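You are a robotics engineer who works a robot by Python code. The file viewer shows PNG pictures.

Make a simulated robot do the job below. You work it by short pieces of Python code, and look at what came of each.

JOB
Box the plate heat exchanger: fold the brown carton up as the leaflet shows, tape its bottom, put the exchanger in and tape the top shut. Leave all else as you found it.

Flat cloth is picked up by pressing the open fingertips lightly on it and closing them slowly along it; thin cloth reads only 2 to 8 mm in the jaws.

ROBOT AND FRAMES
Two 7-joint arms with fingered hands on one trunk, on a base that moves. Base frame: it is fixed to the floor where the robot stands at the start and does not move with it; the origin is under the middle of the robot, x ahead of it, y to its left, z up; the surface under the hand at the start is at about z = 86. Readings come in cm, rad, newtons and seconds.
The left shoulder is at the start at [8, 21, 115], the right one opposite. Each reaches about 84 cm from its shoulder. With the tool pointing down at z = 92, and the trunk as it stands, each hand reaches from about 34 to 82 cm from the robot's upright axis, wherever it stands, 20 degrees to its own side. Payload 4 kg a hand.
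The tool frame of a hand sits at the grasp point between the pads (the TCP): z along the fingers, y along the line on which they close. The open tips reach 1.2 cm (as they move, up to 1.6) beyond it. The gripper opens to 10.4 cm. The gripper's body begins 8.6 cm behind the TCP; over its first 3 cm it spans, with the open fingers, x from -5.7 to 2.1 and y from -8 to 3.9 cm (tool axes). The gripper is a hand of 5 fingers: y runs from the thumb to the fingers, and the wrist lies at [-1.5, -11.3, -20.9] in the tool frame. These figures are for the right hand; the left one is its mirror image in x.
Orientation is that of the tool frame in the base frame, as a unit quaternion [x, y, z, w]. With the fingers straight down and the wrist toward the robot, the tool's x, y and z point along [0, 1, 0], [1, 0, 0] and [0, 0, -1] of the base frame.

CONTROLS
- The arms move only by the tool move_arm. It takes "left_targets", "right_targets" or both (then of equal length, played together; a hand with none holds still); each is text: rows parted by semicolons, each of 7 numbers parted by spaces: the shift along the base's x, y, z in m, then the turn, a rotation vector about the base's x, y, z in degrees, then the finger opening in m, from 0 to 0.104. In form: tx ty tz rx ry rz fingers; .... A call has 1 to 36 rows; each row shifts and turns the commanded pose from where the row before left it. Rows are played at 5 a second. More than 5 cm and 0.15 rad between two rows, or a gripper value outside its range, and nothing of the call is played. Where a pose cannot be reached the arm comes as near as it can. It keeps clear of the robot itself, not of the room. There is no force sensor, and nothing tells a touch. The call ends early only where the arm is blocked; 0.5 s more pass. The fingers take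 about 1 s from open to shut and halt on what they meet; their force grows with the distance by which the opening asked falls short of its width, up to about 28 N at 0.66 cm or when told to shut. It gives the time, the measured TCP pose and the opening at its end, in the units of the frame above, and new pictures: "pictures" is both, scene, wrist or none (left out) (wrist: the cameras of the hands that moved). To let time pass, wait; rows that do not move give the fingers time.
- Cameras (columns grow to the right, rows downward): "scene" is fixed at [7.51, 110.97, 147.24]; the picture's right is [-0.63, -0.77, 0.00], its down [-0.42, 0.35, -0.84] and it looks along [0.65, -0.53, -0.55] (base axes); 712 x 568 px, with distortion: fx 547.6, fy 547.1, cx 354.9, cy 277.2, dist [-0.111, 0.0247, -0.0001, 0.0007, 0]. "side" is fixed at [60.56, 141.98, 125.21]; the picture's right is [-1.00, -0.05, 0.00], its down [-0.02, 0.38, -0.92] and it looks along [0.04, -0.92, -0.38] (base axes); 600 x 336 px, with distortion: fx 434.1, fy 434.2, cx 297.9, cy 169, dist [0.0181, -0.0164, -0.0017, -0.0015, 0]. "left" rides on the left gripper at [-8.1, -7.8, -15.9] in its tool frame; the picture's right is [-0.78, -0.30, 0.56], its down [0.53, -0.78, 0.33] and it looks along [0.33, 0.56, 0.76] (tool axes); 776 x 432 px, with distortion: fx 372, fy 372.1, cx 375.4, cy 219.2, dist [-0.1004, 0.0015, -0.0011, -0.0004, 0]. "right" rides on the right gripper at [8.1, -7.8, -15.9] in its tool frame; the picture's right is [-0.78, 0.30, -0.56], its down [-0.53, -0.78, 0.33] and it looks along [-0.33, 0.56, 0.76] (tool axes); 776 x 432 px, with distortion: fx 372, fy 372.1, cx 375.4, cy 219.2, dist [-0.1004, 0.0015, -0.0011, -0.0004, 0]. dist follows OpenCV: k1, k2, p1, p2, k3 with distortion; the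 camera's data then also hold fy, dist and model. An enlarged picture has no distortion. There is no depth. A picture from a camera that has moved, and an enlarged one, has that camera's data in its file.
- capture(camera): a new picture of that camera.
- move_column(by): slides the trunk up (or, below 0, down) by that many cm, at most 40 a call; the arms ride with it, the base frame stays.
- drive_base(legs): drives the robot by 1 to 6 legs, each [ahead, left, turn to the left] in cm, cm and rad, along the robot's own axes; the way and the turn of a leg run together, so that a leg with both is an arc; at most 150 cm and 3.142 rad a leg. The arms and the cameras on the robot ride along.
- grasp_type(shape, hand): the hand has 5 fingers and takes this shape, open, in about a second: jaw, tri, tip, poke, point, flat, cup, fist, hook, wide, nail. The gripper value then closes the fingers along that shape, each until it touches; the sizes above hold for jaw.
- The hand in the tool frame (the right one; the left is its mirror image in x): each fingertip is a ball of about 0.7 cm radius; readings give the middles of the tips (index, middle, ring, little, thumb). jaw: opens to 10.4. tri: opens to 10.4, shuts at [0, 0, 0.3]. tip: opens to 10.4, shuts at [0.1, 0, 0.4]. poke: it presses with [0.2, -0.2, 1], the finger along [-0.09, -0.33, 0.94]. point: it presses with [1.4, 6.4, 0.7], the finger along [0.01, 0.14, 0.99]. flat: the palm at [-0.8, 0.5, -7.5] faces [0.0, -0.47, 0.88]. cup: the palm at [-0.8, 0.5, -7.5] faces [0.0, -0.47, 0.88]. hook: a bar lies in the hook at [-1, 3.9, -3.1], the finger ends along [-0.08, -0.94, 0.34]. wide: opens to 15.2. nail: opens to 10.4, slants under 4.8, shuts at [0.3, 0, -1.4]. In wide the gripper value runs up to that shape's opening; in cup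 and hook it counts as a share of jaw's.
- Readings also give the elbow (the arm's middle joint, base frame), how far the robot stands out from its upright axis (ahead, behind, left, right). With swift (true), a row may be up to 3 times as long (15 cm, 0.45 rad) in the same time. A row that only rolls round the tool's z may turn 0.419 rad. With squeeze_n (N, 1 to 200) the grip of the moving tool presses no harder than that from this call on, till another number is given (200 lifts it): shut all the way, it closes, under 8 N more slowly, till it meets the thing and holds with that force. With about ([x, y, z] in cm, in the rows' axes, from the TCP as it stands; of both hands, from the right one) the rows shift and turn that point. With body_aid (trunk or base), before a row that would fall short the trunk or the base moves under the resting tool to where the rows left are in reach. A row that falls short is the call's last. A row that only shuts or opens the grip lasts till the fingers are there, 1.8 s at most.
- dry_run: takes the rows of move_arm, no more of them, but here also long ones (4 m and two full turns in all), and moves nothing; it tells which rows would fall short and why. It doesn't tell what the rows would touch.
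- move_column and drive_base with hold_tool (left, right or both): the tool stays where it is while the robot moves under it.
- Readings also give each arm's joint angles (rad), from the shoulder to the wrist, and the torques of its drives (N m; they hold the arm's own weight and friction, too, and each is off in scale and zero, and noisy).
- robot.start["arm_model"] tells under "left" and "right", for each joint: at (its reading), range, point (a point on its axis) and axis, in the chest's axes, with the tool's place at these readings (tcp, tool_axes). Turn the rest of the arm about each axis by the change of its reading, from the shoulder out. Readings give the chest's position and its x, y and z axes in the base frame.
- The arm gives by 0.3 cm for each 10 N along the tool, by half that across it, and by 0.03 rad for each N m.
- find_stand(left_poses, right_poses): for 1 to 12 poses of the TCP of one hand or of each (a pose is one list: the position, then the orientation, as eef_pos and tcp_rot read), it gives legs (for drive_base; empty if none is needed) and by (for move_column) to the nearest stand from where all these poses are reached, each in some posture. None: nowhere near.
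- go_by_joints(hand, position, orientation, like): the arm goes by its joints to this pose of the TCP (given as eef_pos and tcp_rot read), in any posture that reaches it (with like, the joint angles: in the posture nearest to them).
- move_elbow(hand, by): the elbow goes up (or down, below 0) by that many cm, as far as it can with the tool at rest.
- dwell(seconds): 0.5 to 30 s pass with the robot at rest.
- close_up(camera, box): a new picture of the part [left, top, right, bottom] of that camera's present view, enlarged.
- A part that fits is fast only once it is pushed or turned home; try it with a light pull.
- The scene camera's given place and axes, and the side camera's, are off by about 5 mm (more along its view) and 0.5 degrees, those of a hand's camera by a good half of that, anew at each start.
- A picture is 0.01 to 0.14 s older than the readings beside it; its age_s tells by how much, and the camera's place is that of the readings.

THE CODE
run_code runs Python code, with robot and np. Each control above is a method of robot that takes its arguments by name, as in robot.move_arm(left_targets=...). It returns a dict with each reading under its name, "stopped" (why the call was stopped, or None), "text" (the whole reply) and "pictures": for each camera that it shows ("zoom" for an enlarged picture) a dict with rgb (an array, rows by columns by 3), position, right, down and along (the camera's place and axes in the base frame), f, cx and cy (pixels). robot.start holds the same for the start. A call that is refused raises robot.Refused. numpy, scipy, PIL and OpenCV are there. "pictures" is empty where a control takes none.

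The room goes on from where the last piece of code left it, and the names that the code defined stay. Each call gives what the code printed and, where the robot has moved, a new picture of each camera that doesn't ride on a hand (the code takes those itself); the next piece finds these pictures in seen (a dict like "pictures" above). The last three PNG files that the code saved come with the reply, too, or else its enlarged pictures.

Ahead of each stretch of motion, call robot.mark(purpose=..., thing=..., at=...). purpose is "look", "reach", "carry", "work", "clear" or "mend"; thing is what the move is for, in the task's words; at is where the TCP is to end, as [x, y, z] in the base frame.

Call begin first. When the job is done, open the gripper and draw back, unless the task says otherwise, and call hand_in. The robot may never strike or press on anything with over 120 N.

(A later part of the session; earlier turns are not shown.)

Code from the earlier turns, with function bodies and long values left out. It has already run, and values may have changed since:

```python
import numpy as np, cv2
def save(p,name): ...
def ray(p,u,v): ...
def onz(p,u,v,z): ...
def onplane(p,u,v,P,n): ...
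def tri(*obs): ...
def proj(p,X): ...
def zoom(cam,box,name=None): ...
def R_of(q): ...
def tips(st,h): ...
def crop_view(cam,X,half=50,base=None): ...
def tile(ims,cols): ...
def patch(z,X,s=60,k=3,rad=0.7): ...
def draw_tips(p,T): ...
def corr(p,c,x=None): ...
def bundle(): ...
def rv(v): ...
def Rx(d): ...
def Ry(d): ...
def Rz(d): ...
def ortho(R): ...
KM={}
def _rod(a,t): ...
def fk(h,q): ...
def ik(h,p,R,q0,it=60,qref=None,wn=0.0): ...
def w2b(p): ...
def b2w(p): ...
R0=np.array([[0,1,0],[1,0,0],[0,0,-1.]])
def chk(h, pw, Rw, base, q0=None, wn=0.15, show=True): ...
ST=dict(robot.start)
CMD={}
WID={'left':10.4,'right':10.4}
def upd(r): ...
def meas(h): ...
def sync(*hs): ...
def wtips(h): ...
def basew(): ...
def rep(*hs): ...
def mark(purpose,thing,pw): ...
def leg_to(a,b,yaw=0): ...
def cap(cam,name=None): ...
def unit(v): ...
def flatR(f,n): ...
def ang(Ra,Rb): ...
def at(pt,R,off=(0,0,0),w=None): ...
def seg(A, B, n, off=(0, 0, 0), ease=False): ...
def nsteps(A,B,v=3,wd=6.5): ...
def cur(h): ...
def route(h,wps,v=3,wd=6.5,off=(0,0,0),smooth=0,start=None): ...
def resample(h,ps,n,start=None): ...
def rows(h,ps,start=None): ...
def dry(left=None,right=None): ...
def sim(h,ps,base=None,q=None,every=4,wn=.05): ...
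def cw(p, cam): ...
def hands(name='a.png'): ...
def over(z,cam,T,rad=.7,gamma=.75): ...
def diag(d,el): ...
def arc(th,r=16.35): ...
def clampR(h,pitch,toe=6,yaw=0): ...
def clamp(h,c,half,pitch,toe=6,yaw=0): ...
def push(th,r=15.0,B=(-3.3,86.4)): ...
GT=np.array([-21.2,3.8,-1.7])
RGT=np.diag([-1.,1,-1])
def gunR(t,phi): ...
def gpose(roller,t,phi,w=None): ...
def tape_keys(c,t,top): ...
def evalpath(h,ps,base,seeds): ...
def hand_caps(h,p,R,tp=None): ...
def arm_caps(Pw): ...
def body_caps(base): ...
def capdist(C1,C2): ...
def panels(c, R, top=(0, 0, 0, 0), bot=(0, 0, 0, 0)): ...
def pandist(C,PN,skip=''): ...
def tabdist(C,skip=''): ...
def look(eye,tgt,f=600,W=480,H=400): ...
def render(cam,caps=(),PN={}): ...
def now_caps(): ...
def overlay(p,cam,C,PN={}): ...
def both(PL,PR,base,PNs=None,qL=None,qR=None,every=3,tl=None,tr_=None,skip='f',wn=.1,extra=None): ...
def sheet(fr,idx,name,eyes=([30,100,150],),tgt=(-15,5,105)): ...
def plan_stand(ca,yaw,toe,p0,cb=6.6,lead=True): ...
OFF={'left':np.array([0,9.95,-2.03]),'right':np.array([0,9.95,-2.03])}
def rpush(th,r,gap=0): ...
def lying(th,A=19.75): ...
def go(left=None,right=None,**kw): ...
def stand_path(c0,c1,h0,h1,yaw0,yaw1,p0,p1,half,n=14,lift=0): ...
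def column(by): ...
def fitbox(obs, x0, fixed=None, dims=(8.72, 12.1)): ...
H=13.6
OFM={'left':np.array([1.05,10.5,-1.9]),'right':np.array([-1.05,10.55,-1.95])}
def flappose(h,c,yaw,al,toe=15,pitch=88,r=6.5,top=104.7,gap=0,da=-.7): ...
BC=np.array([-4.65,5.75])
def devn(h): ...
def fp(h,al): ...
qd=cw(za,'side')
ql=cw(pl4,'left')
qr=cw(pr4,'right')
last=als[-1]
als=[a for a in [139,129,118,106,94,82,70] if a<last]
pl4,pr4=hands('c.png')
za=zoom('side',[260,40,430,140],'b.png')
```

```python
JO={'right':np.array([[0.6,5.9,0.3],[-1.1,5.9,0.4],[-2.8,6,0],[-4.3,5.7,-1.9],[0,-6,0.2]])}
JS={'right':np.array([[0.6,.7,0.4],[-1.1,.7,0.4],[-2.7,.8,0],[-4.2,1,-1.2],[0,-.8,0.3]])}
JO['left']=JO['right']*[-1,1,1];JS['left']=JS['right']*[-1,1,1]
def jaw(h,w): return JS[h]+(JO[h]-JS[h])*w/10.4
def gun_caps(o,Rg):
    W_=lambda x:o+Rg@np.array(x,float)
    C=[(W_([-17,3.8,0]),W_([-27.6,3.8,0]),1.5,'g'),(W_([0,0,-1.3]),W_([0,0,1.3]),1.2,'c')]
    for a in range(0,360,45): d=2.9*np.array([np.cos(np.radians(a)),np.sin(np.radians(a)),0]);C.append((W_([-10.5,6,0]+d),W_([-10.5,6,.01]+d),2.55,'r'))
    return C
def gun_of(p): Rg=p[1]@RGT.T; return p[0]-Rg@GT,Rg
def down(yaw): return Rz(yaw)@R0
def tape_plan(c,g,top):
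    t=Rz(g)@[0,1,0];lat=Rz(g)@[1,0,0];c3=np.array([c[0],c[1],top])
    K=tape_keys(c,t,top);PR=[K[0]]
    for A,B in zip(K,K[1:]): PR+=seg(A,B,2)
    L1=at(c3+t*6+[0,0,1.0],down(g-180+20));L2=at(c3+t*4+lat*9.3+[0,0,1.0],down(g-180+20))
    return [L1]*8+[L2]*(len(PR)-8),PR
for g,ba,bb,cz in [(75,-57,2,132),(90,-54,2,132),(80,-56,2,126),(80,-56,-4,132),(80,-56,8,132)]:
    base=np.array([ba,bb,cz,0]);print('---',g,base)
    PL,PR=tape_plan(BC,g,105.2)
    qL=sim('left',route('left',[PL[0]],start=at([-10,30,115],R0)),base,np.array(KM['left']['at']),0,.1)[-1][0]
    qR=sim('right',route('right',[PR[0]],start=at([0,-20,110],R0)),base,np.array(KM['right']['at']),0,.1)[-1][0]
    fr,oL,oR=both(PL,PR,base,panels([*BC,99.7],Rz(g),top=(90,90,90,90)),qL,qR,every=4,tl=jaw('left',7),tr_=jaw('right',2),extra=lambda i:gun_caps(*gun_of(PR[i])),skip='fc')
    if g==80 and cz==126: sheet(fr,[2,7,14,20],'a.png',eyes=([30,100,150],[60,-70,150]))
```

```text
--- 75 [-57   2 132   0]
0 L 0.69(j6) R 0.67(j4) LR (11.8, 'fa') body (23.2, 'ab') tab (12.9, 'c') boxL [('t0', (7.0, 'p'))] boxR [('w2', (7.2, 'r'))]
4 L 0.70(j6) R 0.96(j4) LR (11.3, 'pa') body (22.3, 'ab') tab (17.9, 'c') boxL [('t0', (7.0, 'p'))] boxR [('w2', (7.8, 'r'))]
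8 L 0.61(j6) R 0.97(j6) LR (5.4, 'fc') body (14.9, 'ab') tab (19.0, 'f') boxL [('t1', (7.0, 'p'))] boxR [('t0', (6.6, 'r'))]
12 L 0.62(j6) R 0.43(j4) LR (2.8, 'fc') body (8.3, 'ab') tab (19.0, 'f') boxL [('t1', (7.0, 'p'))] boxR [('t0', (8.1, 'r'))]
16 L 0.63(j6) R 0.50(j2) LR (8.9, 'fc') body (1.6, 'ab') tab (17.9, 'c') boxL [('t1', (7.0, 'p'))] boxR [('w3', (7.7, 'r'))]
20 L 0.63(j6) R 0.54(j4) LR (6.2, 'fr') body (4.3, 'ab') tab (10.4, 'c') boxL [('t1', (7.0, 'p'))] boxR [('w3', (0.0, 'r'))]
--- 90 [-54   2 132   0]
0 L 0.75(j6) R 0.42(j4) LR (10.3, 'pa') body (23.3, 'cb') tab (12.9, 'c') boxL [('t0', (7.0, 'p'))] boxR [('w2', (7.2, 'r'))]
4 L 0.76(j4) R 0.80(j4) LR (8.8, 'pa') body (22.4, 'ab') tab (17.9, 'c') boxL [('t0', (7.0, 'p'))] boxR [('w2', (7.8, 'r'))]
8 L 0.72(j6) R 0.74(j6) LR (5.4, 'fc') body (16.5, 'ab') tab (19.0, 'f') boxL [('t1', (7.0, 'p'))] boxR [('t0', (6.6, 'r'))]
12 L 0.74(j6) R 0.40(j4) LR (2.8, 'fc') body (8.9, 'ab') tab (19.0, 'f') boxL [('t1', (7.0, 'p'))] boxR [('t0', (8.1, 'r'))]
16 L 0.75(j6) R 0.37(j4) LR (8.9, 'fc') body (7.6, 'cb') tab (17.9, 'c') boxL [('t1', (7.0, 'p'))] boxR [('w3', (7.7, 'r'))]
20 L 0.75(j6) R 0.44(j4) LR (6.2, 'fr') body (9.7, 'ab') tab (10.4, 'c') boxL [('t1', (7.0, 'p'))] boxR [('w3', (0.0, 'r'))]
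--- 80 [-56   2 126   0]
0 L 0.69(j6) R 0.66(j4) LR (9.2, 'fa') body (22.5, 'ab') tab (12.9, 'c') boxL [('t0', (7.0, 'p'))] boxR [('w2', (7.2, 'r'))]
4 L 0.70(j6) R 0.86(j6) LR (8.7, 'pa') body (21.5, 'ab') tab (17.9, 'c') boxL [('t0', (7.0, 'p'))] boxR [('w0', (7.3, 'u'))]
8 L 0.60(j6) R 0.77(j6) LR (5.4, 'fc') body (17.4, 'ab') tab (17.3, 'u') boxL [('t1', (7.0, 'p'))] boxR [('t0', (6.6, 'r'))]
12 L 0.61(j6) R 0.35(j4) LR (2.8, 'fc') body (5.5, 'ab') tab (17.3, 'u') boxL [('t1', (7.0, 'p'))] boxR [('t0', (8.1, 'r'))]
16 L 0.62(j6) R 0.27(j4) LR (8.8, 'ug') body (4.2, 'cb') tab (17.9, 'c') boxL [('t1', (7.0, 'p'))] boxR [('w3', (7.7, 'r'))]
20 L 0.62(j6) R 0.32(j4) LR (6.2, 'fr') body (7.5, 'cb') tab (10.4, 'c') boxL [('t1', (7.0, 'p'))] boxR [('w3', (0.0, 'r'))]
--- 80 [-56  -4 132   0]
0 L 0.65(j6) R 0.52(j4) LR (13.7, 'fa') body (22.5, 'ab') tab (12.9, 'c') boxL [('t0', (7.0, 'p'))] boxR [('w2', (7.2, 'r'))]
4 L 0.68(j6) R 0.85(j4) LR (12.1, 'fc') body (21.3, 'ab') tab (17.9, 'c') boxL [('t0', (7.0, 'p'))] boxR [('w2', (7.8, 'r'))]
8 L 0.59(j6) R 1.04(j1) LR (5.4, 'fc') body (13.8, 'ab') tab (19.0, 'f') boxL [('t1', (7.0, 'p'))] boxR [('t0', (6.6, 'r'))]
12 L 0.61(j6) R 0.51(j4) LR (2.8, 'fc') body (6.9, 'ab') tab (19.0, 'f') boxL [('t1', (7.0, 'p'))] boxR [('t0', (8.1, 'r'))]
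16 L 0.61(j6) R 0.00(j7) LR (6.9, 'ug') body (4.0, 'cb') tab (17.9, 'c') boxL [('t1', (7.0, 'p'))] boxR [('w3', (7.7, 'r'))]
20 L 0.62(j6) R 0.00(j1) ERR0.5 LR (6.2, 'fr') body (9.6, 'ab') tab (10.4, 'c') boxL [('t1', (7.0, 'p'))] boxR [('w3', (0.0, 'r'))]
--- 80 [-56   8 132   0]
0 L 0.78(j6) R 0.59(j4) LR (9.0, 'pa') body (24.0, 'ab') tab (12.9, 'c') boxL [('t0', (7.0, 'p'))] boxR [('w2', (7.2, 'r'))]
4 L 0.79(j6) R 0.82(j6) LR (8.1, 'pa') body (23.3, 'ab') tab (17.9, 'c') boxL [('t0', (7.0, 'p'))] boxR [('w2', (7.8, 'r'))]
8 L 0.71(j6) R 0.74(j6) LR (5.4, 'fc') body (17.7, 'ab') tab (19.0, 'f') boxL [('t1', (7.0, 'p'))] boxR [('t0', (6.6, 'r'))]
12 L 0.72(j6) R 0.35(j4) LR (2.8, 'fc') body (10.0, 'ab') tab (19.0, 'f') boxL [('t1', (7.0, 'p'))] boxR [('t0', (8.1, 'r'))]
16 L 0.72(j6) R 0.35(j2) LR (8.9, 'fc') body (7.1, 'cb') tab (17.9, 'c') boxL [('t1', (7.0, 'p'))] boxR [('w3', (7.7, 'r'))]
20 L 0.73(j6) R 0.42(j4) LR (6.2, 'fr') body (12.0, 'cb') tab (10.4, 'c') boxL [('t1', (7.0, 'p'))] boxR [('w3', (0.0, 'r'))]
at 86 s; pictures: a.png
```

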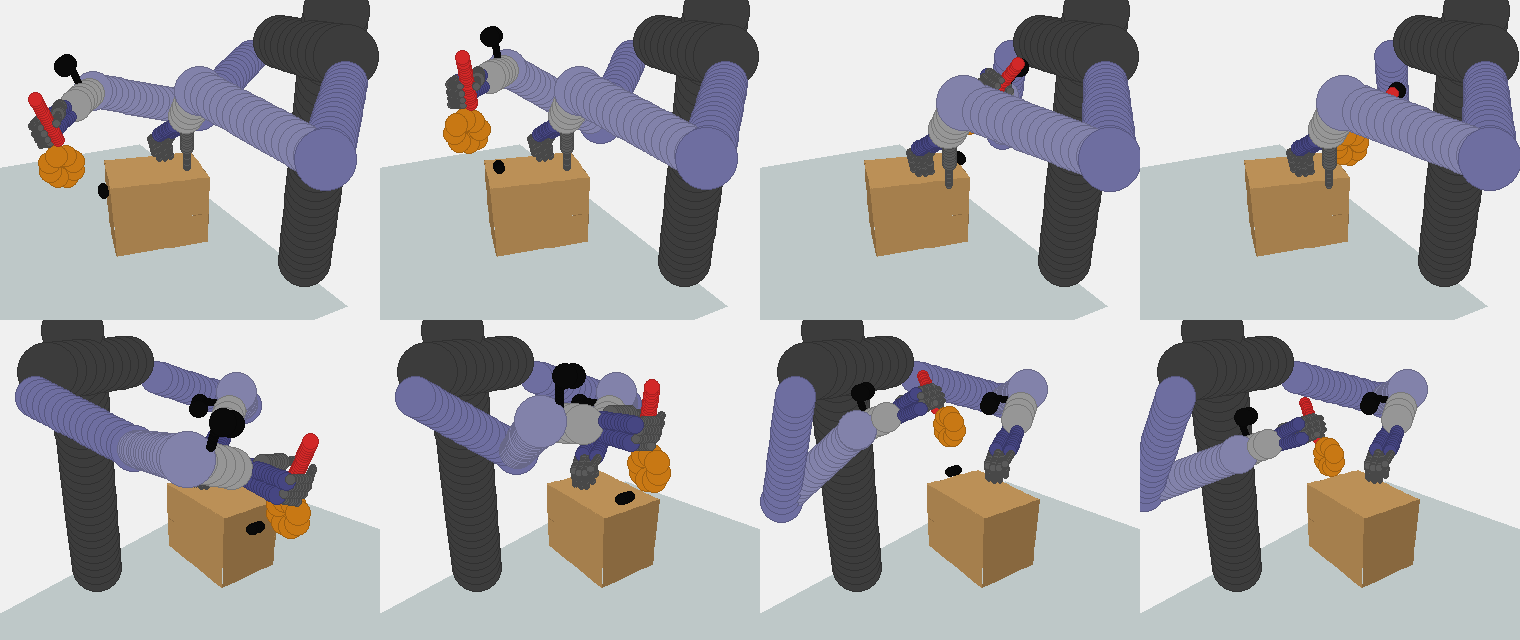

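```python
G=85
def longL(al,c,g,toe=22,r=6.3,gap=0,top=104.9,s=0):
    a=np.radians(al);o=1.0+gap;u=8.45-r*np.sin(a)+o*np.cos(a);z=top+r*np.cos(a)+o*np.sin(a)
    return at(np.array([c[0],c[1],0])+Rz(g-90)@[s,u,z],clampR('left',78,toe,g-90),OFM['left'])
Lw=longL(0,BC,G,gap=9)
RP=(np.r_[BC,0]+Rz(1.3)@[-8.6,0.6,117.0],down(1.3),None)
pL=route('left',[at([-4.9,13,115.5],CMD['left'][1],OFM['left']),at([-4.5,21,115.5],Lw[1],OFM['left']),Lw],off=OFM['left'],smooth=1)
pR=route('right',[at([-4.9,-1.5,116.5],CMD['right'][1],OFM['right']),RP],off=OFM['right'],smooth=1)
n=len(pR); pL=resample('left',pL,9)+[Lw]*(n-9)
PN=panels([*BC,99.7],Rz(0),top=(0,0,90,90)); fr,oL,oR=both(pL,pR,basew(),PN,skip='')
yw=[(np.r_[BC,0]+Rz(y)@[-8.6,0.6,110.5],down(y),None) for y in np.linspace(1.3,G,13)]
fr,oL,oR=both([Lw]*13,yw,basew(),[panels([*BC,99.7],Rz(y),top=(0,0,90,90)) for y in np.linspace(1.3,G,13)],oL[-1][0],oR[-1][0],tr_=jaw('right',.3),every=4)
dry(pL,pR+yw)
```

```text
0 L 0.39(j6) R 0.36(j6) LR (11.2, 'ff') body (25.9, 'ab') tab (22.9, 'u') boxL [('t0', (2.5, 'f'))] boxR [('t0', (2.5, 'f'))]
3 L 0.40(j6) R 0.37(j6) LR (14.1, 'ff') body (25.7, 'ab') tab (28.5, 'f') boxL [('t0', (4.6, 'f'))] boxR [('t0', (5.6, 'f'))]
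6 L 0.38(j6) R 0.43(j6) LR (18.7, 'ff') body (24.8, 'ab') tab (27.9, 'f') boxL [('t0', (6.7, 'f'))] boxR [('t0', (5.7, 'f'))]
9 L 0.41(j6) R 0.47(j6) LR (20.8, 'ff') body (23.4, 'ab') tab (24.5, 'f') boxL [('t1', (7.5, 'f'))] boxR [('t0', (6.2, 'f'))]
12 L 0.45(j6) R 0.47(j6) LR (19.3, 'ff') body (21.7, 'ab') tab (24.5, 'f') boxL [('t1', (7.5, 'f'))] boxR [('t0', (6.9, 'f'))]
15 L 0.46(j6) R 0.45(j6) LR (17.5, 'ff') body (18.4, 'ab') tab (24.5, 'f') boxL [('t1', (7.5, 'f'))] boxR [('t1', (7.7, 'f'))]
18 L 0.47(j6) R 0.42(j6) LR (16.0, 'ff') body (15.3, 'ab') tab (24.5, 'f') boxL [('t1', (7.5, 'f'))] boxR [('t1', (7.7, 'f'))]
19 L 0.48(j6) R 0.41(j6) LR (15.7, 'ff') body (14.4, 'ab') tab (24.5, 'f') boxL [('t1', (7.5, 'f'))] boxR [('t1', (7.8, 'f'))]
0 L 0.48(j6) R 0.48(j6) LR (16.8, 'ff') body (15.6, 'ab') tab (23.2, 'f') boxL [('t1', (13.0, 'p'))] boxR [('t0', (3.2, 'p'))]
4 L 0.48(j6) R 0.54(j4) LR (19.2, 'ff') body (18.4, 'ab') tab (23.2, 'f') boxL [('t1', (9.2, 'p'))] boxR [('t0', (3.2, 'p'))]
8 L 0.49(j6) R 0.69(j2) LR (21.0, 'ff') body (22.8, 'cb') tab (23.2, 'f') boxL [('t1', (10.2, 'p'))] boxR [('t0', (3.2, 'p'))]
12 L 0.49(j6) R 0.82(j2) LR (21.6, 'ff') body (27.3, 'ab') tab (23.2, 'f') boxL [('t1', (14.1, 'p'))] boxR [('t0', (3.2, 'p'))]
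left every row is in reach
left fingertips at the last pose, as now bent (base frame): [[55.7, 79.2, 112.7], [53.7, 78.4, 111.2], [51.4, 78.3, 111.7], [48.6, 78.7, 113.4], [57.2, 81.2, 117.4]]
right every row is in reach
right fingertips at the last pose, as now bent (base frame): [[55.3, 60.8, 112.9], [57.4, 62.2, 112.5], [59.6, 61.7, 112.9], [62.3, 60.1, 114.2], [53.2, 56.4, 115.2]]
at 86 s; pictures: scene, side
```

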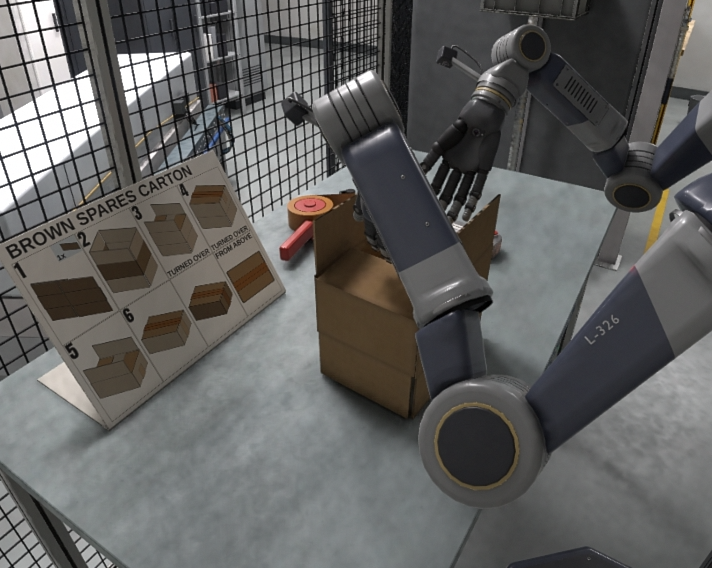

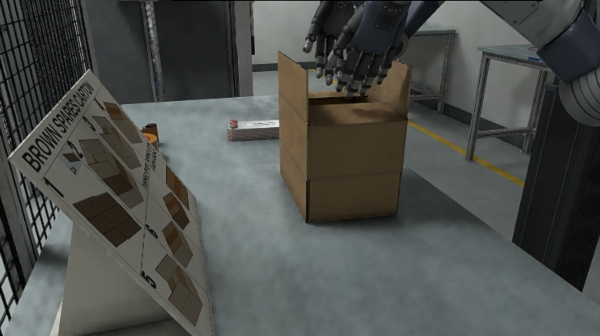

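```python
mark('reach','brown carton',yw[0][0])
go(pL,pR)
upd(robot.grasp_type(shape='jaw',hand='right')); WID['right']=10.4
go(None,seg(cur('right'),(yw[0][0],yw[0][1],4.0),5,ease=True)); rep(); print(wtips('right'))
pl4,pr4=hands('c.png'); za=zoom('side',[200,30,460,250],'b.png')
```

```text
left [ -4.02  21.21 121.49] w 9.62 dev [ 0.38 -0.02  0.06] rot [-0.01  0.16  0.1 ] 
   q [ 0.9   1.03 -0.83  1.42  1.66 -1.78  1.81] elbow [-31.78  45.01 118.3 ] tq [ 0.06 10.16  3.44  3.41  0.96  0.74 -0.09]
right [-13.32   6.28 110.51] w 4.12 dev [-0.06  0.12  0.01] rot [0.02 0.16 0.09] 
   q [ 0.17  1.48 -1.64  1.93  0.82 -1.65  1.73] elbow [-17.03 -24.77 132.37] tq [ 0.09 10.55  4.75  1.28 -0.69 -0.07  0.03]
t 93.1 base [-54.     3.2  134.94   0.11] stopped None
[[-10.66   6.91 110.14]
 [-10.58   5.29 110.1 ]
 [-10.49   3.58 110.46]
 [-10.21   2.02 111.62]
 [-16.22   6.25 110.26]]
at 93 s; pictures: scene, side, c.png, b.png
```

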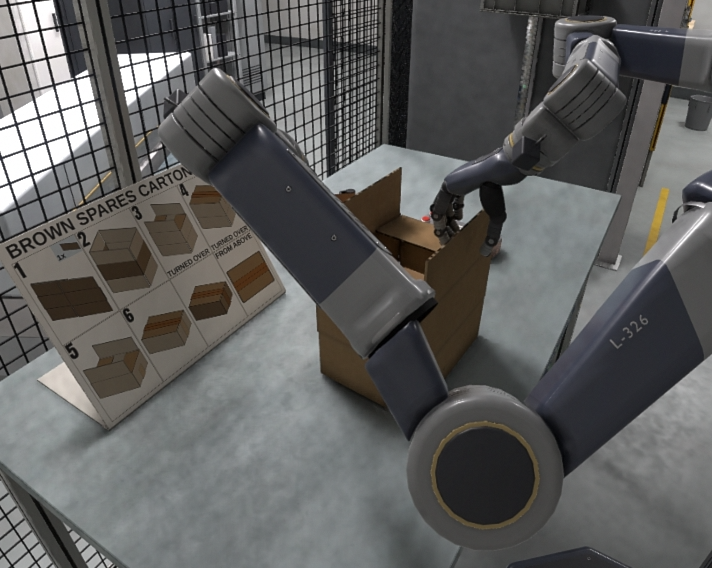

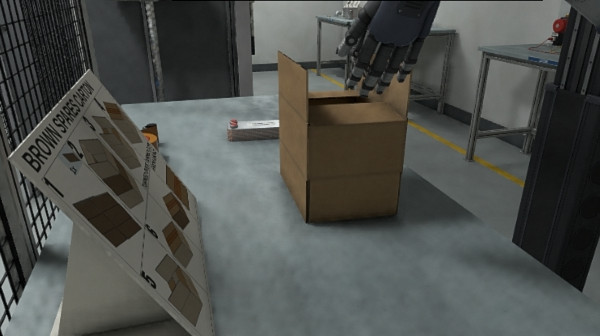

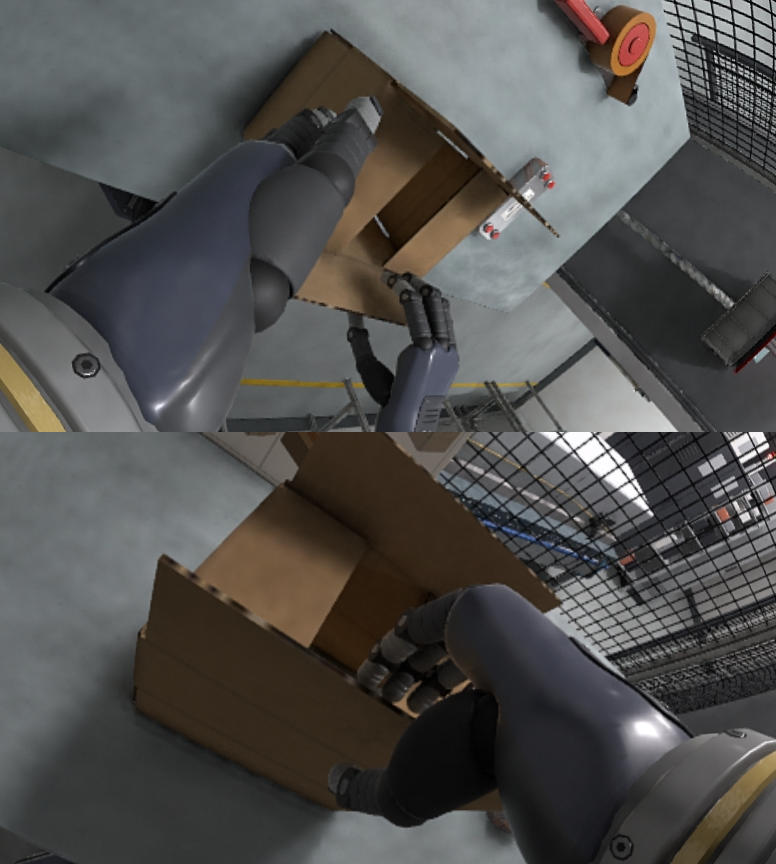

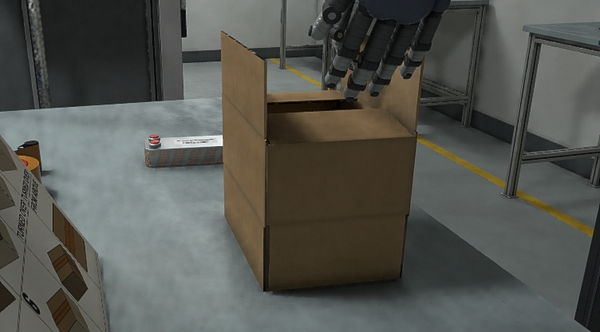

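```python
mark('carry','brown carton',yw[-1][0])
p,R,w=cur('right')
go(None,[(p,R,0.0)],squeeze_n=12); print(ST['right_width'],np.array(ST['right_fingertips']))
ts=np.linspace(0,1,15)[1:]; ss=.5*ts+.5*(3*ts**2-2*ts**3)
path=[(np.r_[BC,0]+Rz(1.3+(G-1.3)*s)@[-8.6,0.6,110.5+.35*min(1,np.sin(np.pi*s)*3)],down(1.3+(G-1.3)*s),0.0) for s in ss]
go(None,path); rep('right')
pl4,pr4=hands('c.png'); za=zoom('side',[200,30,460,250],'b.png'); zs2=zoom('scene',[230,100,560,450],'a.png')
```

```text
0.02 [[ 0.61  0.48  0.47]
 [-1.06  0.49  0.44]
 [-2.8   0.42  0.13]
 [-4.33  0.12 -1.24]
 [ 0.   -0.99  0.27]]
right [ -6.32  -2.76 110.54] w 0.02 dev [-0.33  0.    0.04] rot [0.27 0.18 0.08] 
   q [ 0.68  1.42 -1.55  1.52  1.85 -1.07 -0.75] elbow [-24.03 -37.99 130.77] tq [-0.66 12.06  4.47  1.02  0.28  0.41  0.01]
t 98.3 base [-53.98   3.05 135.31   0.11] stopped None
at 98 s; pictures: scene, side, c.png, b.png, a.png
```

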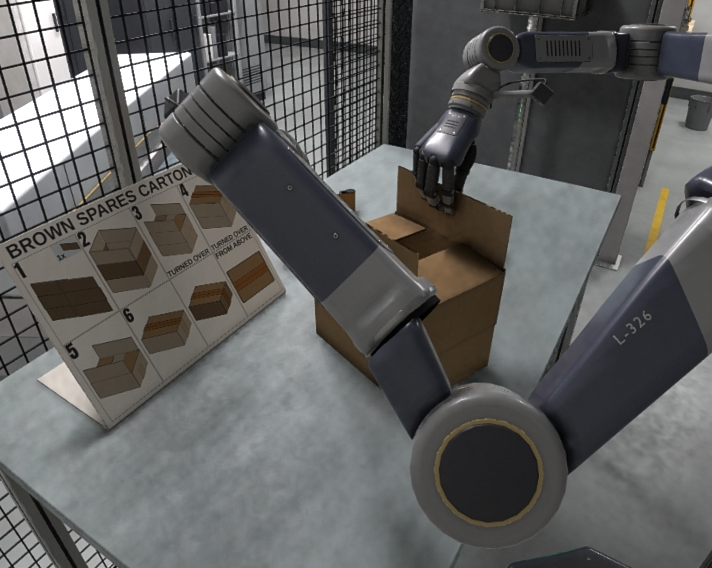

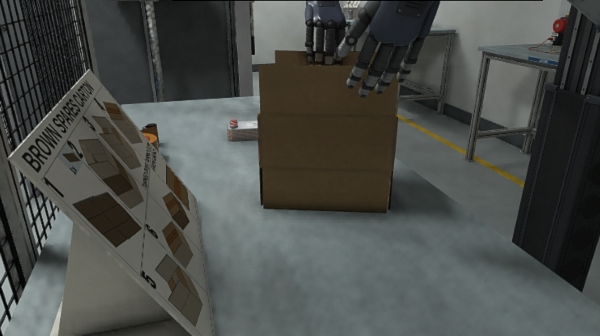

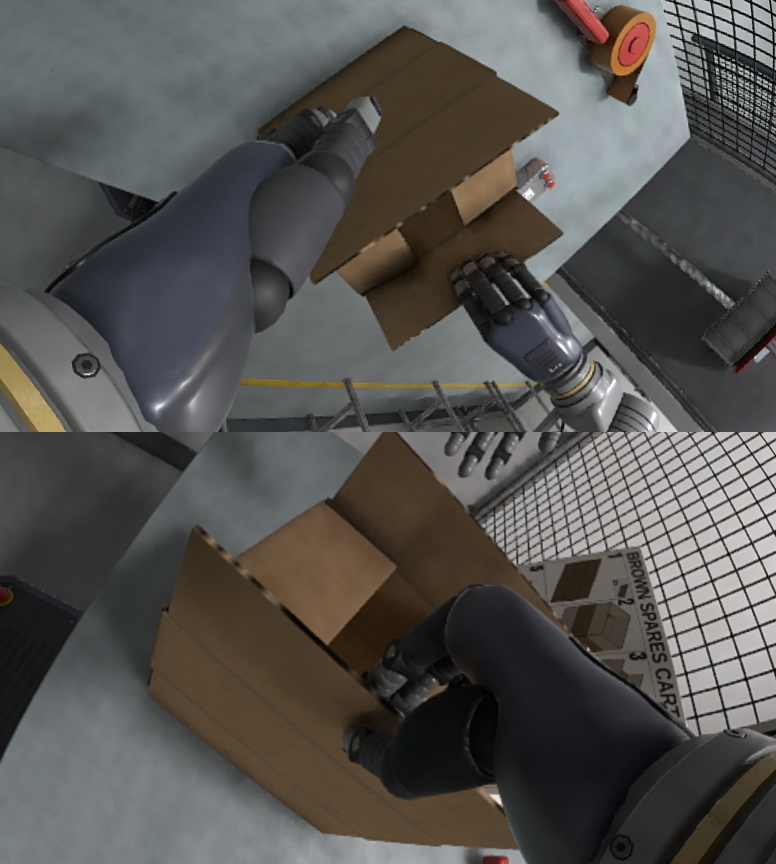

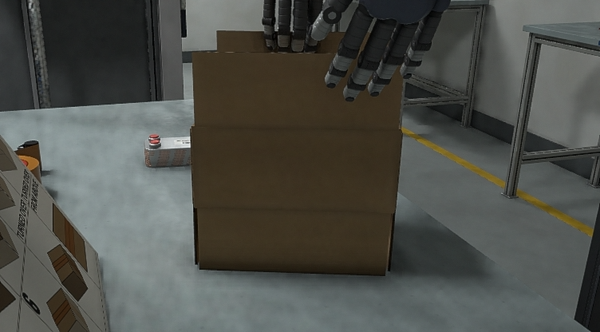

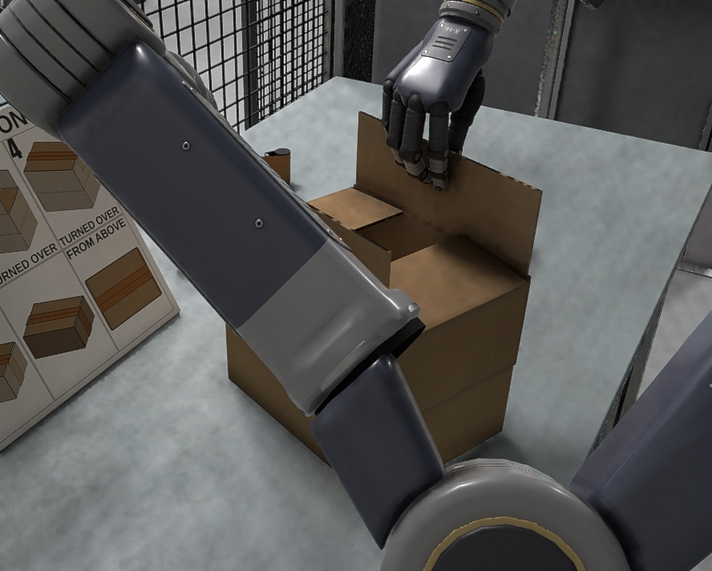

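```python
qs=cw(zs2,'scene');qd=cw(za,'side');ql=cw(pl4,'left');qr=cw(pr4,'right');k=.968
obs=[(ql,559,113,(1,-k,H)),(ql,312,281,(1,k,H)),(ql,563,236,(-.97,-k,H)),(ql,393,349,(-.97,k,H)),(qd,194,53,(1,-k,H)),(qd,199,269,(1,-k,-H)),(qd,385,275,(1,k,-H)),(qd,217,31,(-.97,-k,H)),(qs,359,111,(-.97,-k,H)),(qs,542,190,(-.97,k,H)),(qs,391,252,(1,k,H)),(qr,195,95,(-1,k,H))]
x=fitbox(obs,[-4,6,99.7,0,0,85,0],fixed=[3,4])
BC=x[:2].copy(); G=x[5]+x[6]*0
def longR(al,c,g,tilt=24,r=6.3,gap=0,top=104.9,s=0):
    a=np.radians(al);o=1.0+gap;u=8.45-r*np.sin(a)+o*np.cos(a);z=top+r*np.cos(a)+o*np.sin(a)
    R=Rz(g-90)@Rx(tilt)@down(90); off=np.array([-.3,.7,.4]); P_=np.array([c[0],c[1],0])+Rz(g-90)@[s,-u,z]
    # keep the thumb outside the flap too
    nrm=Rz(g-90)@np.array([0,-np.cos(a),np.sin(a)]); d=(R@(np.array([0,-.8,.3])-off))@nrm
    return at(P_-nrm*min(0,d),R,off,0.0)
print(longR(0,BC,G)[1], longR(90,BC,G)[0]+jaw('right',0)@longR(90,BC,G)[1].T)
p,R,w=cur('right')
pR=[(p,R,2.5)]+route('right',[(p+[0,0,4.8],R,2.5),(p+[0,-3,5.2],Rz(G-90)@Rx(14)@down(90),0.5),longR(0,BC,G,gap=.9)],start=(p,R,2.5),v=2,smooth=1)
pL=[cur('left')]*3+seg(cur('left'),longL(0,BC,G,gap=.9),len(pR)-3)
als=[0,10,20,31,42,53,64,74,82,87,90]
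fR=[longR(a,BC,G) for a in als];fL=[longL(a,BC,G) for a in als]
PNs=[panels([*BC,99.7],Rz(G),top=(a,a,90,90)) for a in [0]*len(pR)+als]
fr,oL,oR=both(pL+fL,pR+fR,basew(),PNs,tr_=lambda i:jaw('right',(pR+fR)[i][2]),skip='',every=2)
sheet(fr,[len(pR)-1,len(pR)+5,len(pR)+10],'a.png',eyes=([70,0,125],),tgt=(-5,5,108)); dry(pL+fL,pR+fR)
```

```text
fit [-3.54  5.11 99.66  0.    0.   72.81 -1.87] res 0.36
[[-0.96  0.27  0.12]
 [ 0.3   0.87  0.39]
 [ 0.    0.41 -0.91]] [[ -5.03   3.32 106.42]
 [ -3.41   2.82 106.42]
 [ -1.9    2.28 106.82]
 [ -0.56   1.54 108.  ]
 [ -4.88   1.8  105.9 ]]
0 L 0.27(j6) R 0.77(j2) LR (20.9, 'ff') body (27.2, 'ab') tab (23.2, 'f') boxL [('t1', (8.5, 'f'))] boxR [('t0', (0.7, 'f'))]
2 L 0.34(j6) R 0.76(j2) LR (21.4, 'ff') body (27.1, 'ab') tab (24.5, 'f') boxL [('t1', (8.5, 'f'))] boxR [('t0', (0.7, 'f'))]
4 L 0.39(j6) R 0.81(j2) LR (21.0, 'ff') body (26.9, 'cb') tab (24.5, 'f') boxL [('t1', (6.3, 'f'))] boxR [('t0', (1.2, 'f'))]
6 L 0.42(j6) R 0.90(j4) LR (21.4, 'ff') body (25.9, 'cb') tab (24.5, 'f') boxL [('t1', (4.0, 'f'))] boxR [('t0', (1.3, 'f'))]
8 L 0.44(j6) R 0.87(j4) LR (19.1, 'ff') body (26.4, 'cb') tab (24.5, 'f') boxL [('t1', (1.7, 'f'))] boxR [('t0', (0.5, 'f'))]
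10 L 0.46(j6) R 0.87(j1) LR (16.2, 'ff') body (26.9, 'ab') tab (23.7, 'f') boxL [('t1', (-0.3, 'f'))] boxR [('t0', (-0.6, 'f'))]
12 L 0.51(j6) R 0.89(j4) LR (11.9, 'ff') body (26.9, 'ab') tab (23.7, 'f') boxL [('t1', (-0.2, 'f'))] boxR [('t0', (0.1, 'f'))]
14 L 0.56(j6) R 0.93(j4) LR (7.6, 'ff') body (27.1, 'ab') tab (22.8, 'f') boxL [('t1', (-0.1, 'f'))] boxR [('t0', (0.1, 'f'))]
16 L 0.60(j6) R 0.97(j4) LR (4.3, 'ff') body (27.3, 'ab') tab (21.1, 'f') boxL [('t1', (0.1, 'f'))] boxR [('t0', (0.2, 'f'))]
18 L 0.63(j6) R 1.00(j4) LR (2.8, 'ff') body (27.3, 'ab') tab (19.6, 'f') boxL [('t1', (0.3, 'f'))] boxR [('t0', (0.1, 'f'))]
20 L 0.64(j6) R 1.02(j4) LR (2.5, 'ff') body (27.3, 'ab') tab (19.0, 'f') boxL [('t1', (0.4, 'f'))] boxR [('t0', (0.2, 'f'))]
left every row is in reach
left fingertips at the last pose, as now bent (base frame): [[60.5, 62.5, 107.4], [58.5, 62.1, 105.9], [56.2, 62.5, 106.4], [53.6, 63.5, 108.1], [62.5, 64.2, 112.1]]
right every row is in reach
right fingertips at the last pose, as now bent (base frame): [[57.4, 57.6, 106.3], [59.2, 57.3, 106.3], [60.8, 57.0, 106.5], [62.4, 56.5, 107.6], [58.0, 56.2, 105.9]]
at 98 s; pictures: scene, side, a.png
```

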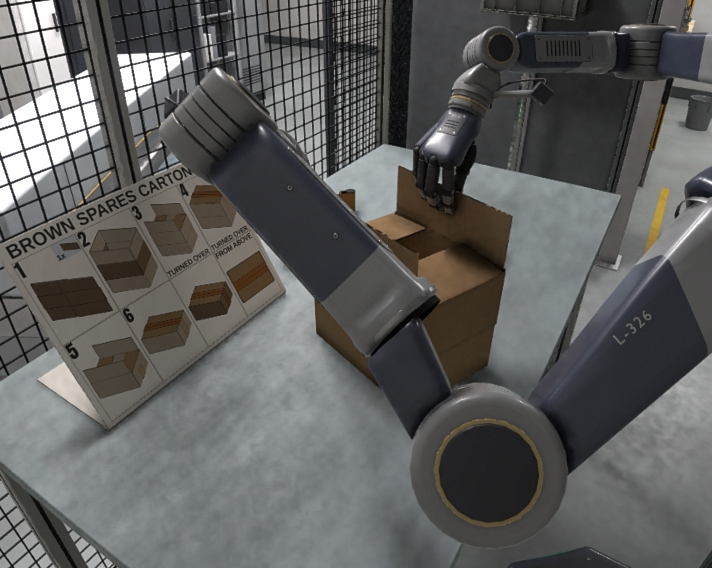

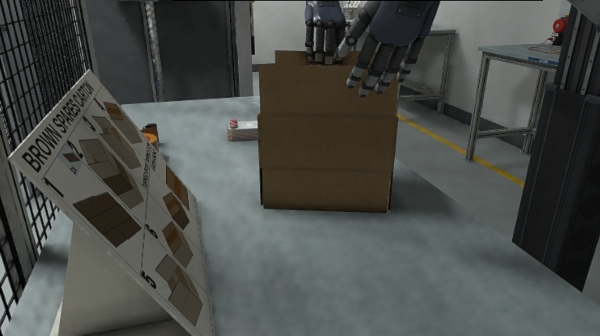

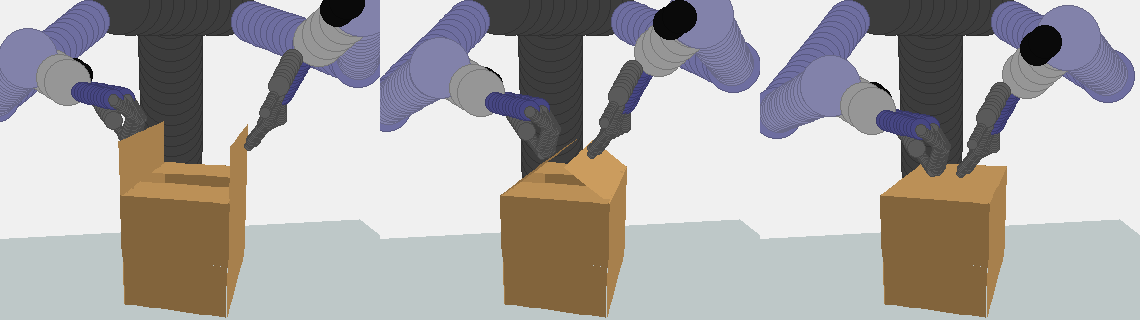

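```python
mark('reach','long bottom flaps',pR[-1][0]); go(pL,pR,squeeze_n=200)
mark('work','long bottom flaps',fR[-1][0]); go(fL[:8],fR[:8]); print(devn('left'),devn('right'))
if max(np.linalg.norm(devn(h)[1]) for h in OFF)<1.6: go(fL[8:],fR[8:])
rep(); print(wtips('left')[:3],wtips('right'))
pl4,pr4=hands('c.png'); za=zoom('side',[230,60,430,230],'b.png'); zs2=zoom('scene',[280,160,540,420],'a.png')
```

```text
(array([0.01, 0.04, 0.4 ]), array([ 1.06, -0.36,  0.23])) (array([ 0.18, -0.2 ,  0.34]), array([ 0.13, -0.02, -0.26]))
left [ -5.04   4.49 116.44] w 9.62 dev [-0.2  -0.13  0.31] rot [ 0.45 -0.5  -0.  ] 
   q [ 0.57  0.97 -0.95  1.41  1.56 -1.57  1.81] elbow [-26.95  38.56 116.8 ] tq [-0.91  8.71  2.67  3.15  0.54  0.07  0.1 ]
right [ -4.65   2.28 106.92] w 0.02 dev [ 0.05 -0.1   0.42] rot [ 0.23 -0.05 -0.26] 
   q [ 0.81  1.07 -1.57  1.57  1.79 -0.69 -0.86] elbow [-30.04 -38.02 120.59] tq [-1.31  9.1   2.61  3.16  0.38  0.07 -0.01]
t 105.6 base [-54.14   3.06 134.88   0.11] stopped None
[[ -1.05   7.01 107.63]
 [ -3.01   7.03 106.35]
 [ -5.15   8.24 106.54]] [[ -5.24   2.61 106.57]
 [ -3.55   2.16 106.65]
 [ -1.96   1.74 106.96]
 [ -0.65   1.01 108.34]
 [ -4.36   2.92 107.63]]
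at 106 s; pictures: scene, side, c.png, b.png, a.png
```

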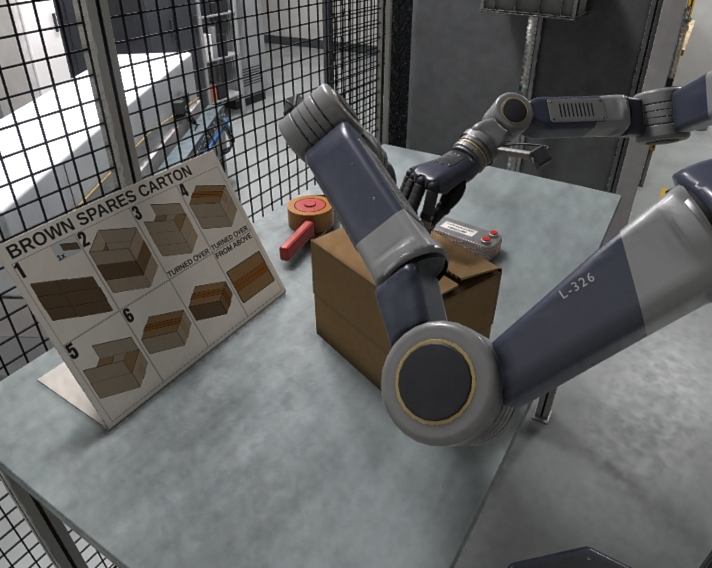

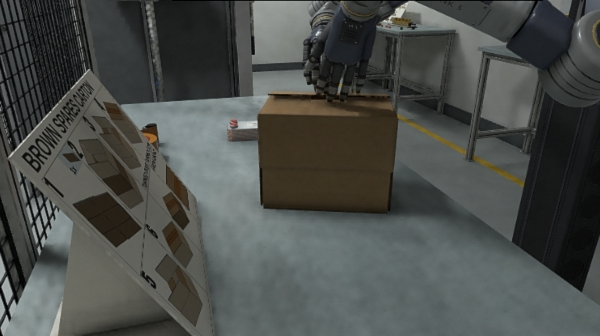

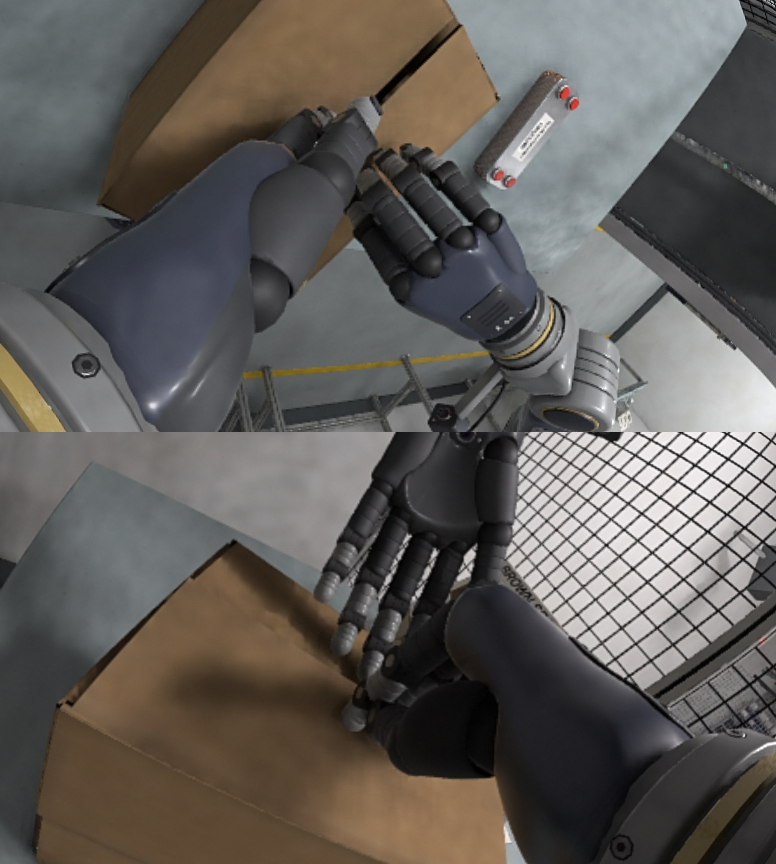

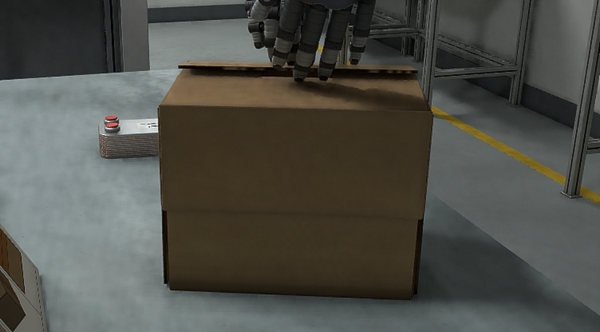

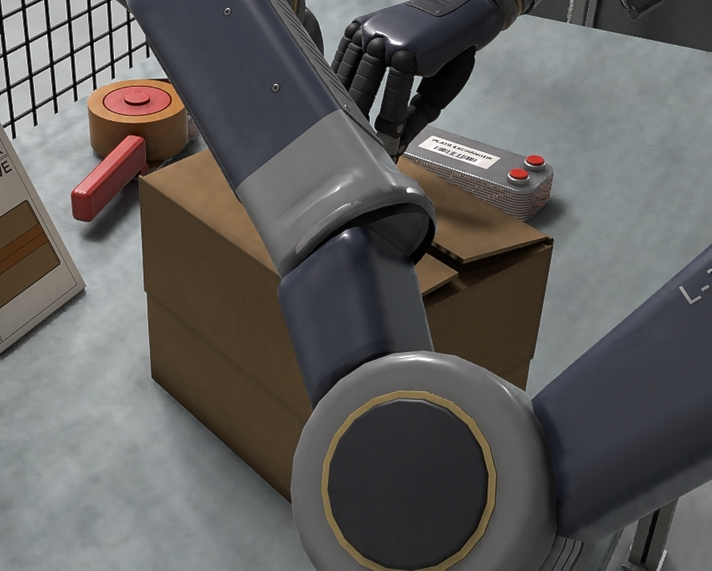

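```python
pL=seg(cur('left'),(CMD['left'][0]+[0,0,-.55],CMD['left'][1],None),3); pR=seg(cur('right'),(CMD['right'][0]+[0,0,-1.0],CMD['right'][1],None),3)
go(pL,pR); rep(); print(wtips('left')[:3],wtips('right'))
upd(robot.dwell(seconds=4)); rep(); print(wtips('left')[:3],wtips('right'))
pl4,pr4=hands('c.png'); za=zoom('side',[250,75,410,145],'b.png'); zs2=zoom('scene',[420,240,520,320],'a.png')
```

```text
left [ -4.99   4.52 116.  ] w 9.62 dev [-0.15 -0.1   0.42] rot [-0.   -0.29  0.03] 
   q [ 0.56  0.96 -0.96  1.4   1.56 -1.56  1.8 ] elbow [-27.01  38.2  117.08] tq [ 0.19  9.21  2.3   2.68 -0.13 -0.2   0.1 ]
right [ -4.63   2.37 105.83] w 0.02 dev [ 0.06 -0.01  0.33] rot [ 0.33 -0.19 -0.28] 
   q [ 0.81  1.04 -1.58  1.55  1.79 -0.68 -0.89] elbow [-29.77 -37.96 119.89] tq [-0.81  8.79  2.67  2.83  0.28 -0.52  0.09]
t 106.8 base [-54.14   3.1  134.89   0.11] stopped None
[[ -1.03   6.97 107.15]
 [ -3.05   7.11 105.67]
 [ -5.14   8.19 106.07]] [[ -5.24   2.5  105.53]
 [ -3.46   2.31 105.65]
 [ -1.95   1.83 105.88]
 [ -0.64   1.1  107.26]
 [ -4.21   3.22 106.56]]
left [ -4.95   4.35 115.94] w 9.62 dev [-0.11 -0.27  0.36] rot [-0.22 -0.14  0.09] 
   q [ 0.56  0.95 -0.96  1.4   1.57 -1.56  1.8 ] elbow [-27.37  38.37 116.73] tq [ 1.44  9.1   2.27  2.51 -0.76 -0.29  0.05]
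right [ -4.66   2.37 105.81] w 0.02 dev [ 0.03 -0.01  0.31] rot [ 0.33 -0.22 -0.17] 
   q [ 0.81  1.04 -1.58  1.55  1.79 -0.68 -0.89] elbow [-29.77 -37.96 119.89] tq [-0.13  9.08  2.09  2.73  0.2  -0.4   0.06]
t 110.8 base [-54.15   3.06 134.88   0.11] stopped None
[[ -1.01   6.77 107.07]
 [ -2.86   7.35 105.64]
 [ -5.13   7.98 106.  ]] [[ -5.32   2.45 105.6 ]
 [ -3.64   2.34 105.6 ]
 [ -1.98   1.83 105.86]
 [ -0.67   1.1  107.24]
 [ -4.32   3.32 106.62]]
at 111 s; pictures: scene, side, c.png, b.png, a.png
```

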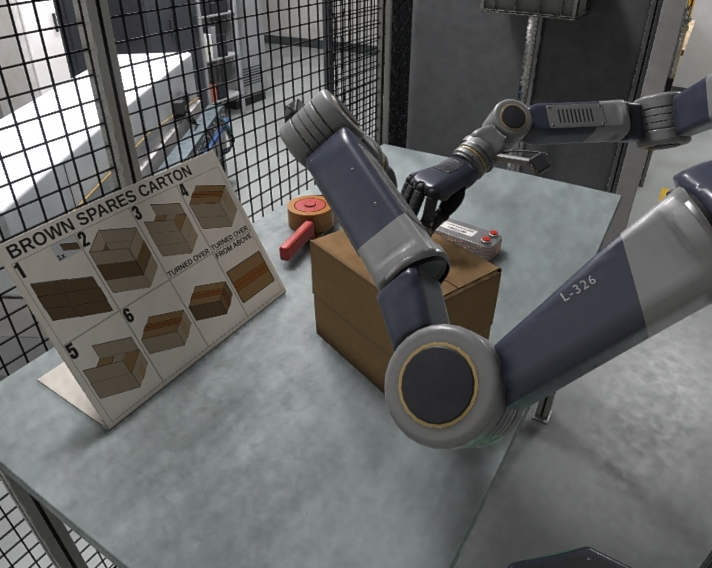

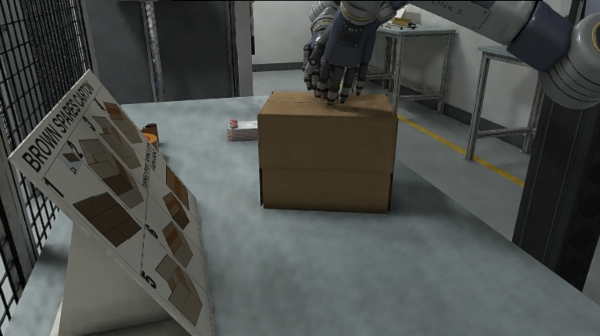

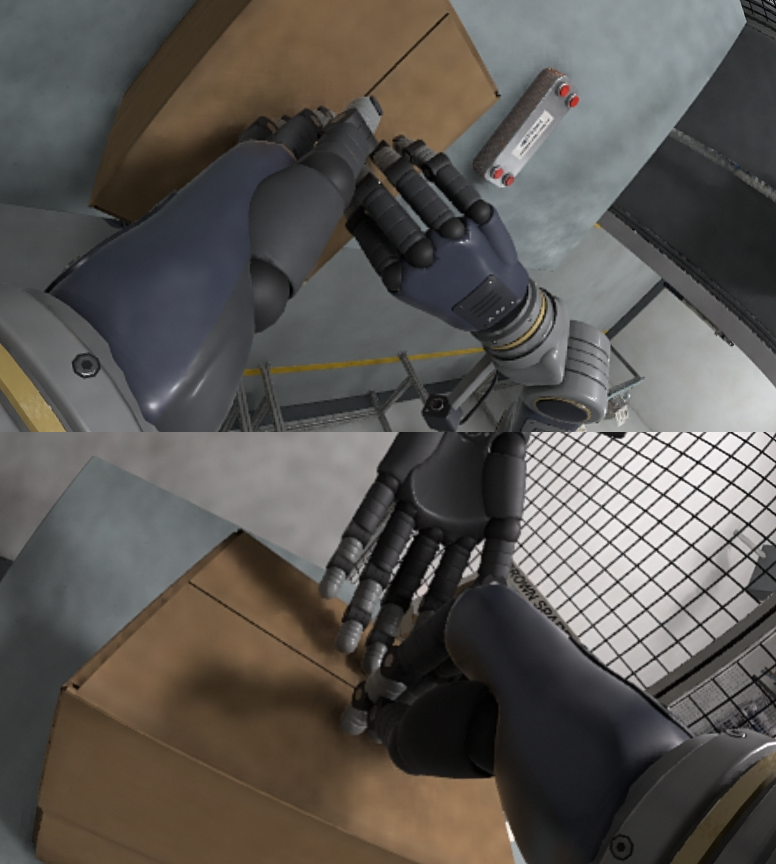

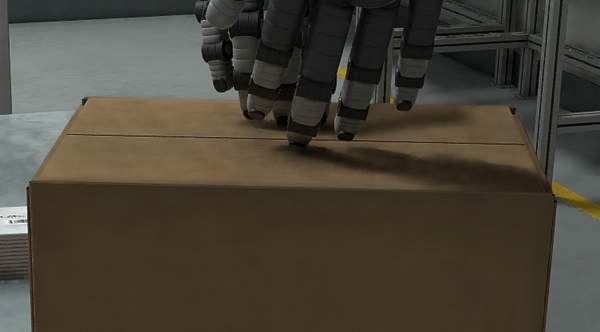

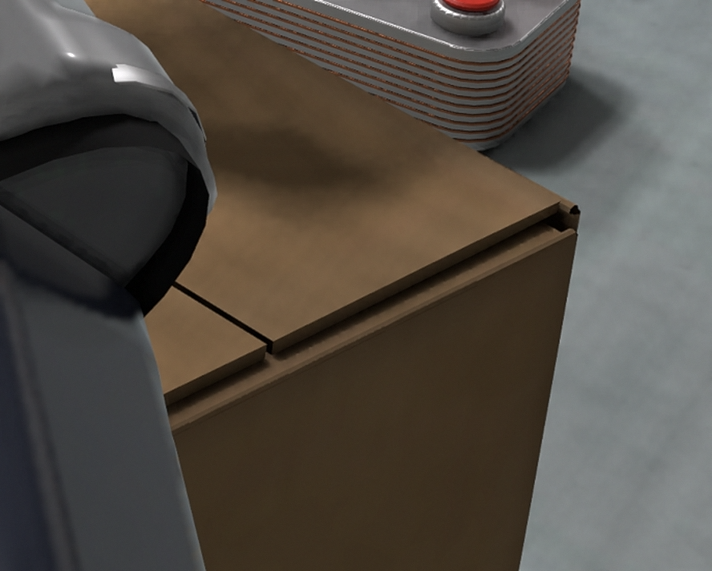

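```python
qs=cw(zs2,'scene');qd=cw(za,'side');ql=cw(pl4,'left');qr=cw(pr4,'right')
SN,e=tri((qr,191,150),(qs,270,343),(qd,525,143));SF,e2=tri((ql,447,14),(qd,66,134)); print(SN,e,SF,e2,np.linalg.norm(SN-SF),(SN+SF)/2,np.degrees(np.arctan2(-(SN-SF)[0],(SN-SF)[1])))
print('corners',tri((qs,577,233),(qr,63,257)),tri((qd,556,200),(qr,240,100)))
q=cw(seen['side'],'side'); print('column',[onplane(q,*u,[0,bb,0],[0,1,0]) for u in[(513,240),(530,100)] for bb in(-4,10)])
XG=unit([.237,-.971,0]);YG=np.cross([0,0,1],XG);RG0=np.c_[XG,YG,[0,0,1]];OG0=np.array([33.5,-32.75,89.15])
GP=(OG0+RG0@GT,RG0@RGT,None); print(GP[0])
for base in ([-42,1,122,0],[-40,1,128,0],[-38,2,133,0],[-42,-4,124,10]):
    o=sim('right',route('right',[GP]),np.array(base,float),None,0,.1)[-1]; C=hand_caps('right',*GP[:2],jaw('right',5))+arm_caps(o[3])
    print(base,o[0],o[1],o[3][3],pandist(C,panels([*BC,99.7],Rz(G),top=(35,35,90,90))))
```

```text
[-14.36   8.95 104.87] [0.08 0.05 0.05] [  7.94   2.24 104.96] [0.04 0.04] 23.29048480623378 [ -3.21   5.59 104.91] 73.24835621775433
corners (array([-17.52,   0.98, 104.35]), array([0.04, 0.04])) (array([-12.02,  17.54, 104.46]), array([0.13, 0.13]))
column [array([-60.49,  -4.  ,  60.79]), array([-47.57,  10.  ,  71.08]), array([-56.42,  -4.  , 100.29]), array([-44.15,  10.  , 104.26])]
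[ 32.16 -11.25  87.45]
[-42, 1, 122, 0] [ 0.14  1.26 -1.3   0.45  1.14 -0.77  0.08] 7.944109290391274e-15 [ -6.37 -25.93 112.46] {'w0': (10.2, 'a'), 'w2': (10.2, 'a'), 't0': (10.3, 'a')}
[-40, 1, 128, 0] [ 0.15  1.14 -1.26  0.47  1.04 -0.68  0.11] 2.0791723739534308e-14 [ -5.86 -26.02 114.93] {'w0': (10.6, 'a'), 'w2': (10.6, 'a'), 't0': (10.8, 'a')}
[-38, 2, 133, 0] [ 0.17  1.03 -1.21  0.46  0.96 -0.6   0.08] 1.2434497875801753e-14 [ -5.57 -25.24 117.  ] {'w0': (10.7, 'a'), 'w2': (10.7, 'a'), 't0': (10.9, 'a')}
[-42, -4, 124, 10] [ 0.37  1.17 -1.32  0.69  0.93 -0.8   0.33] 2.040878629308206e-14 [ -4.13 -30.71 112.  ] {'w0': (11.9, 'a'), 'w2': (11.9, 'a'), 't2': (12.0, 'a')}
at 111 s; pictures: none, as the robot has not moved
```

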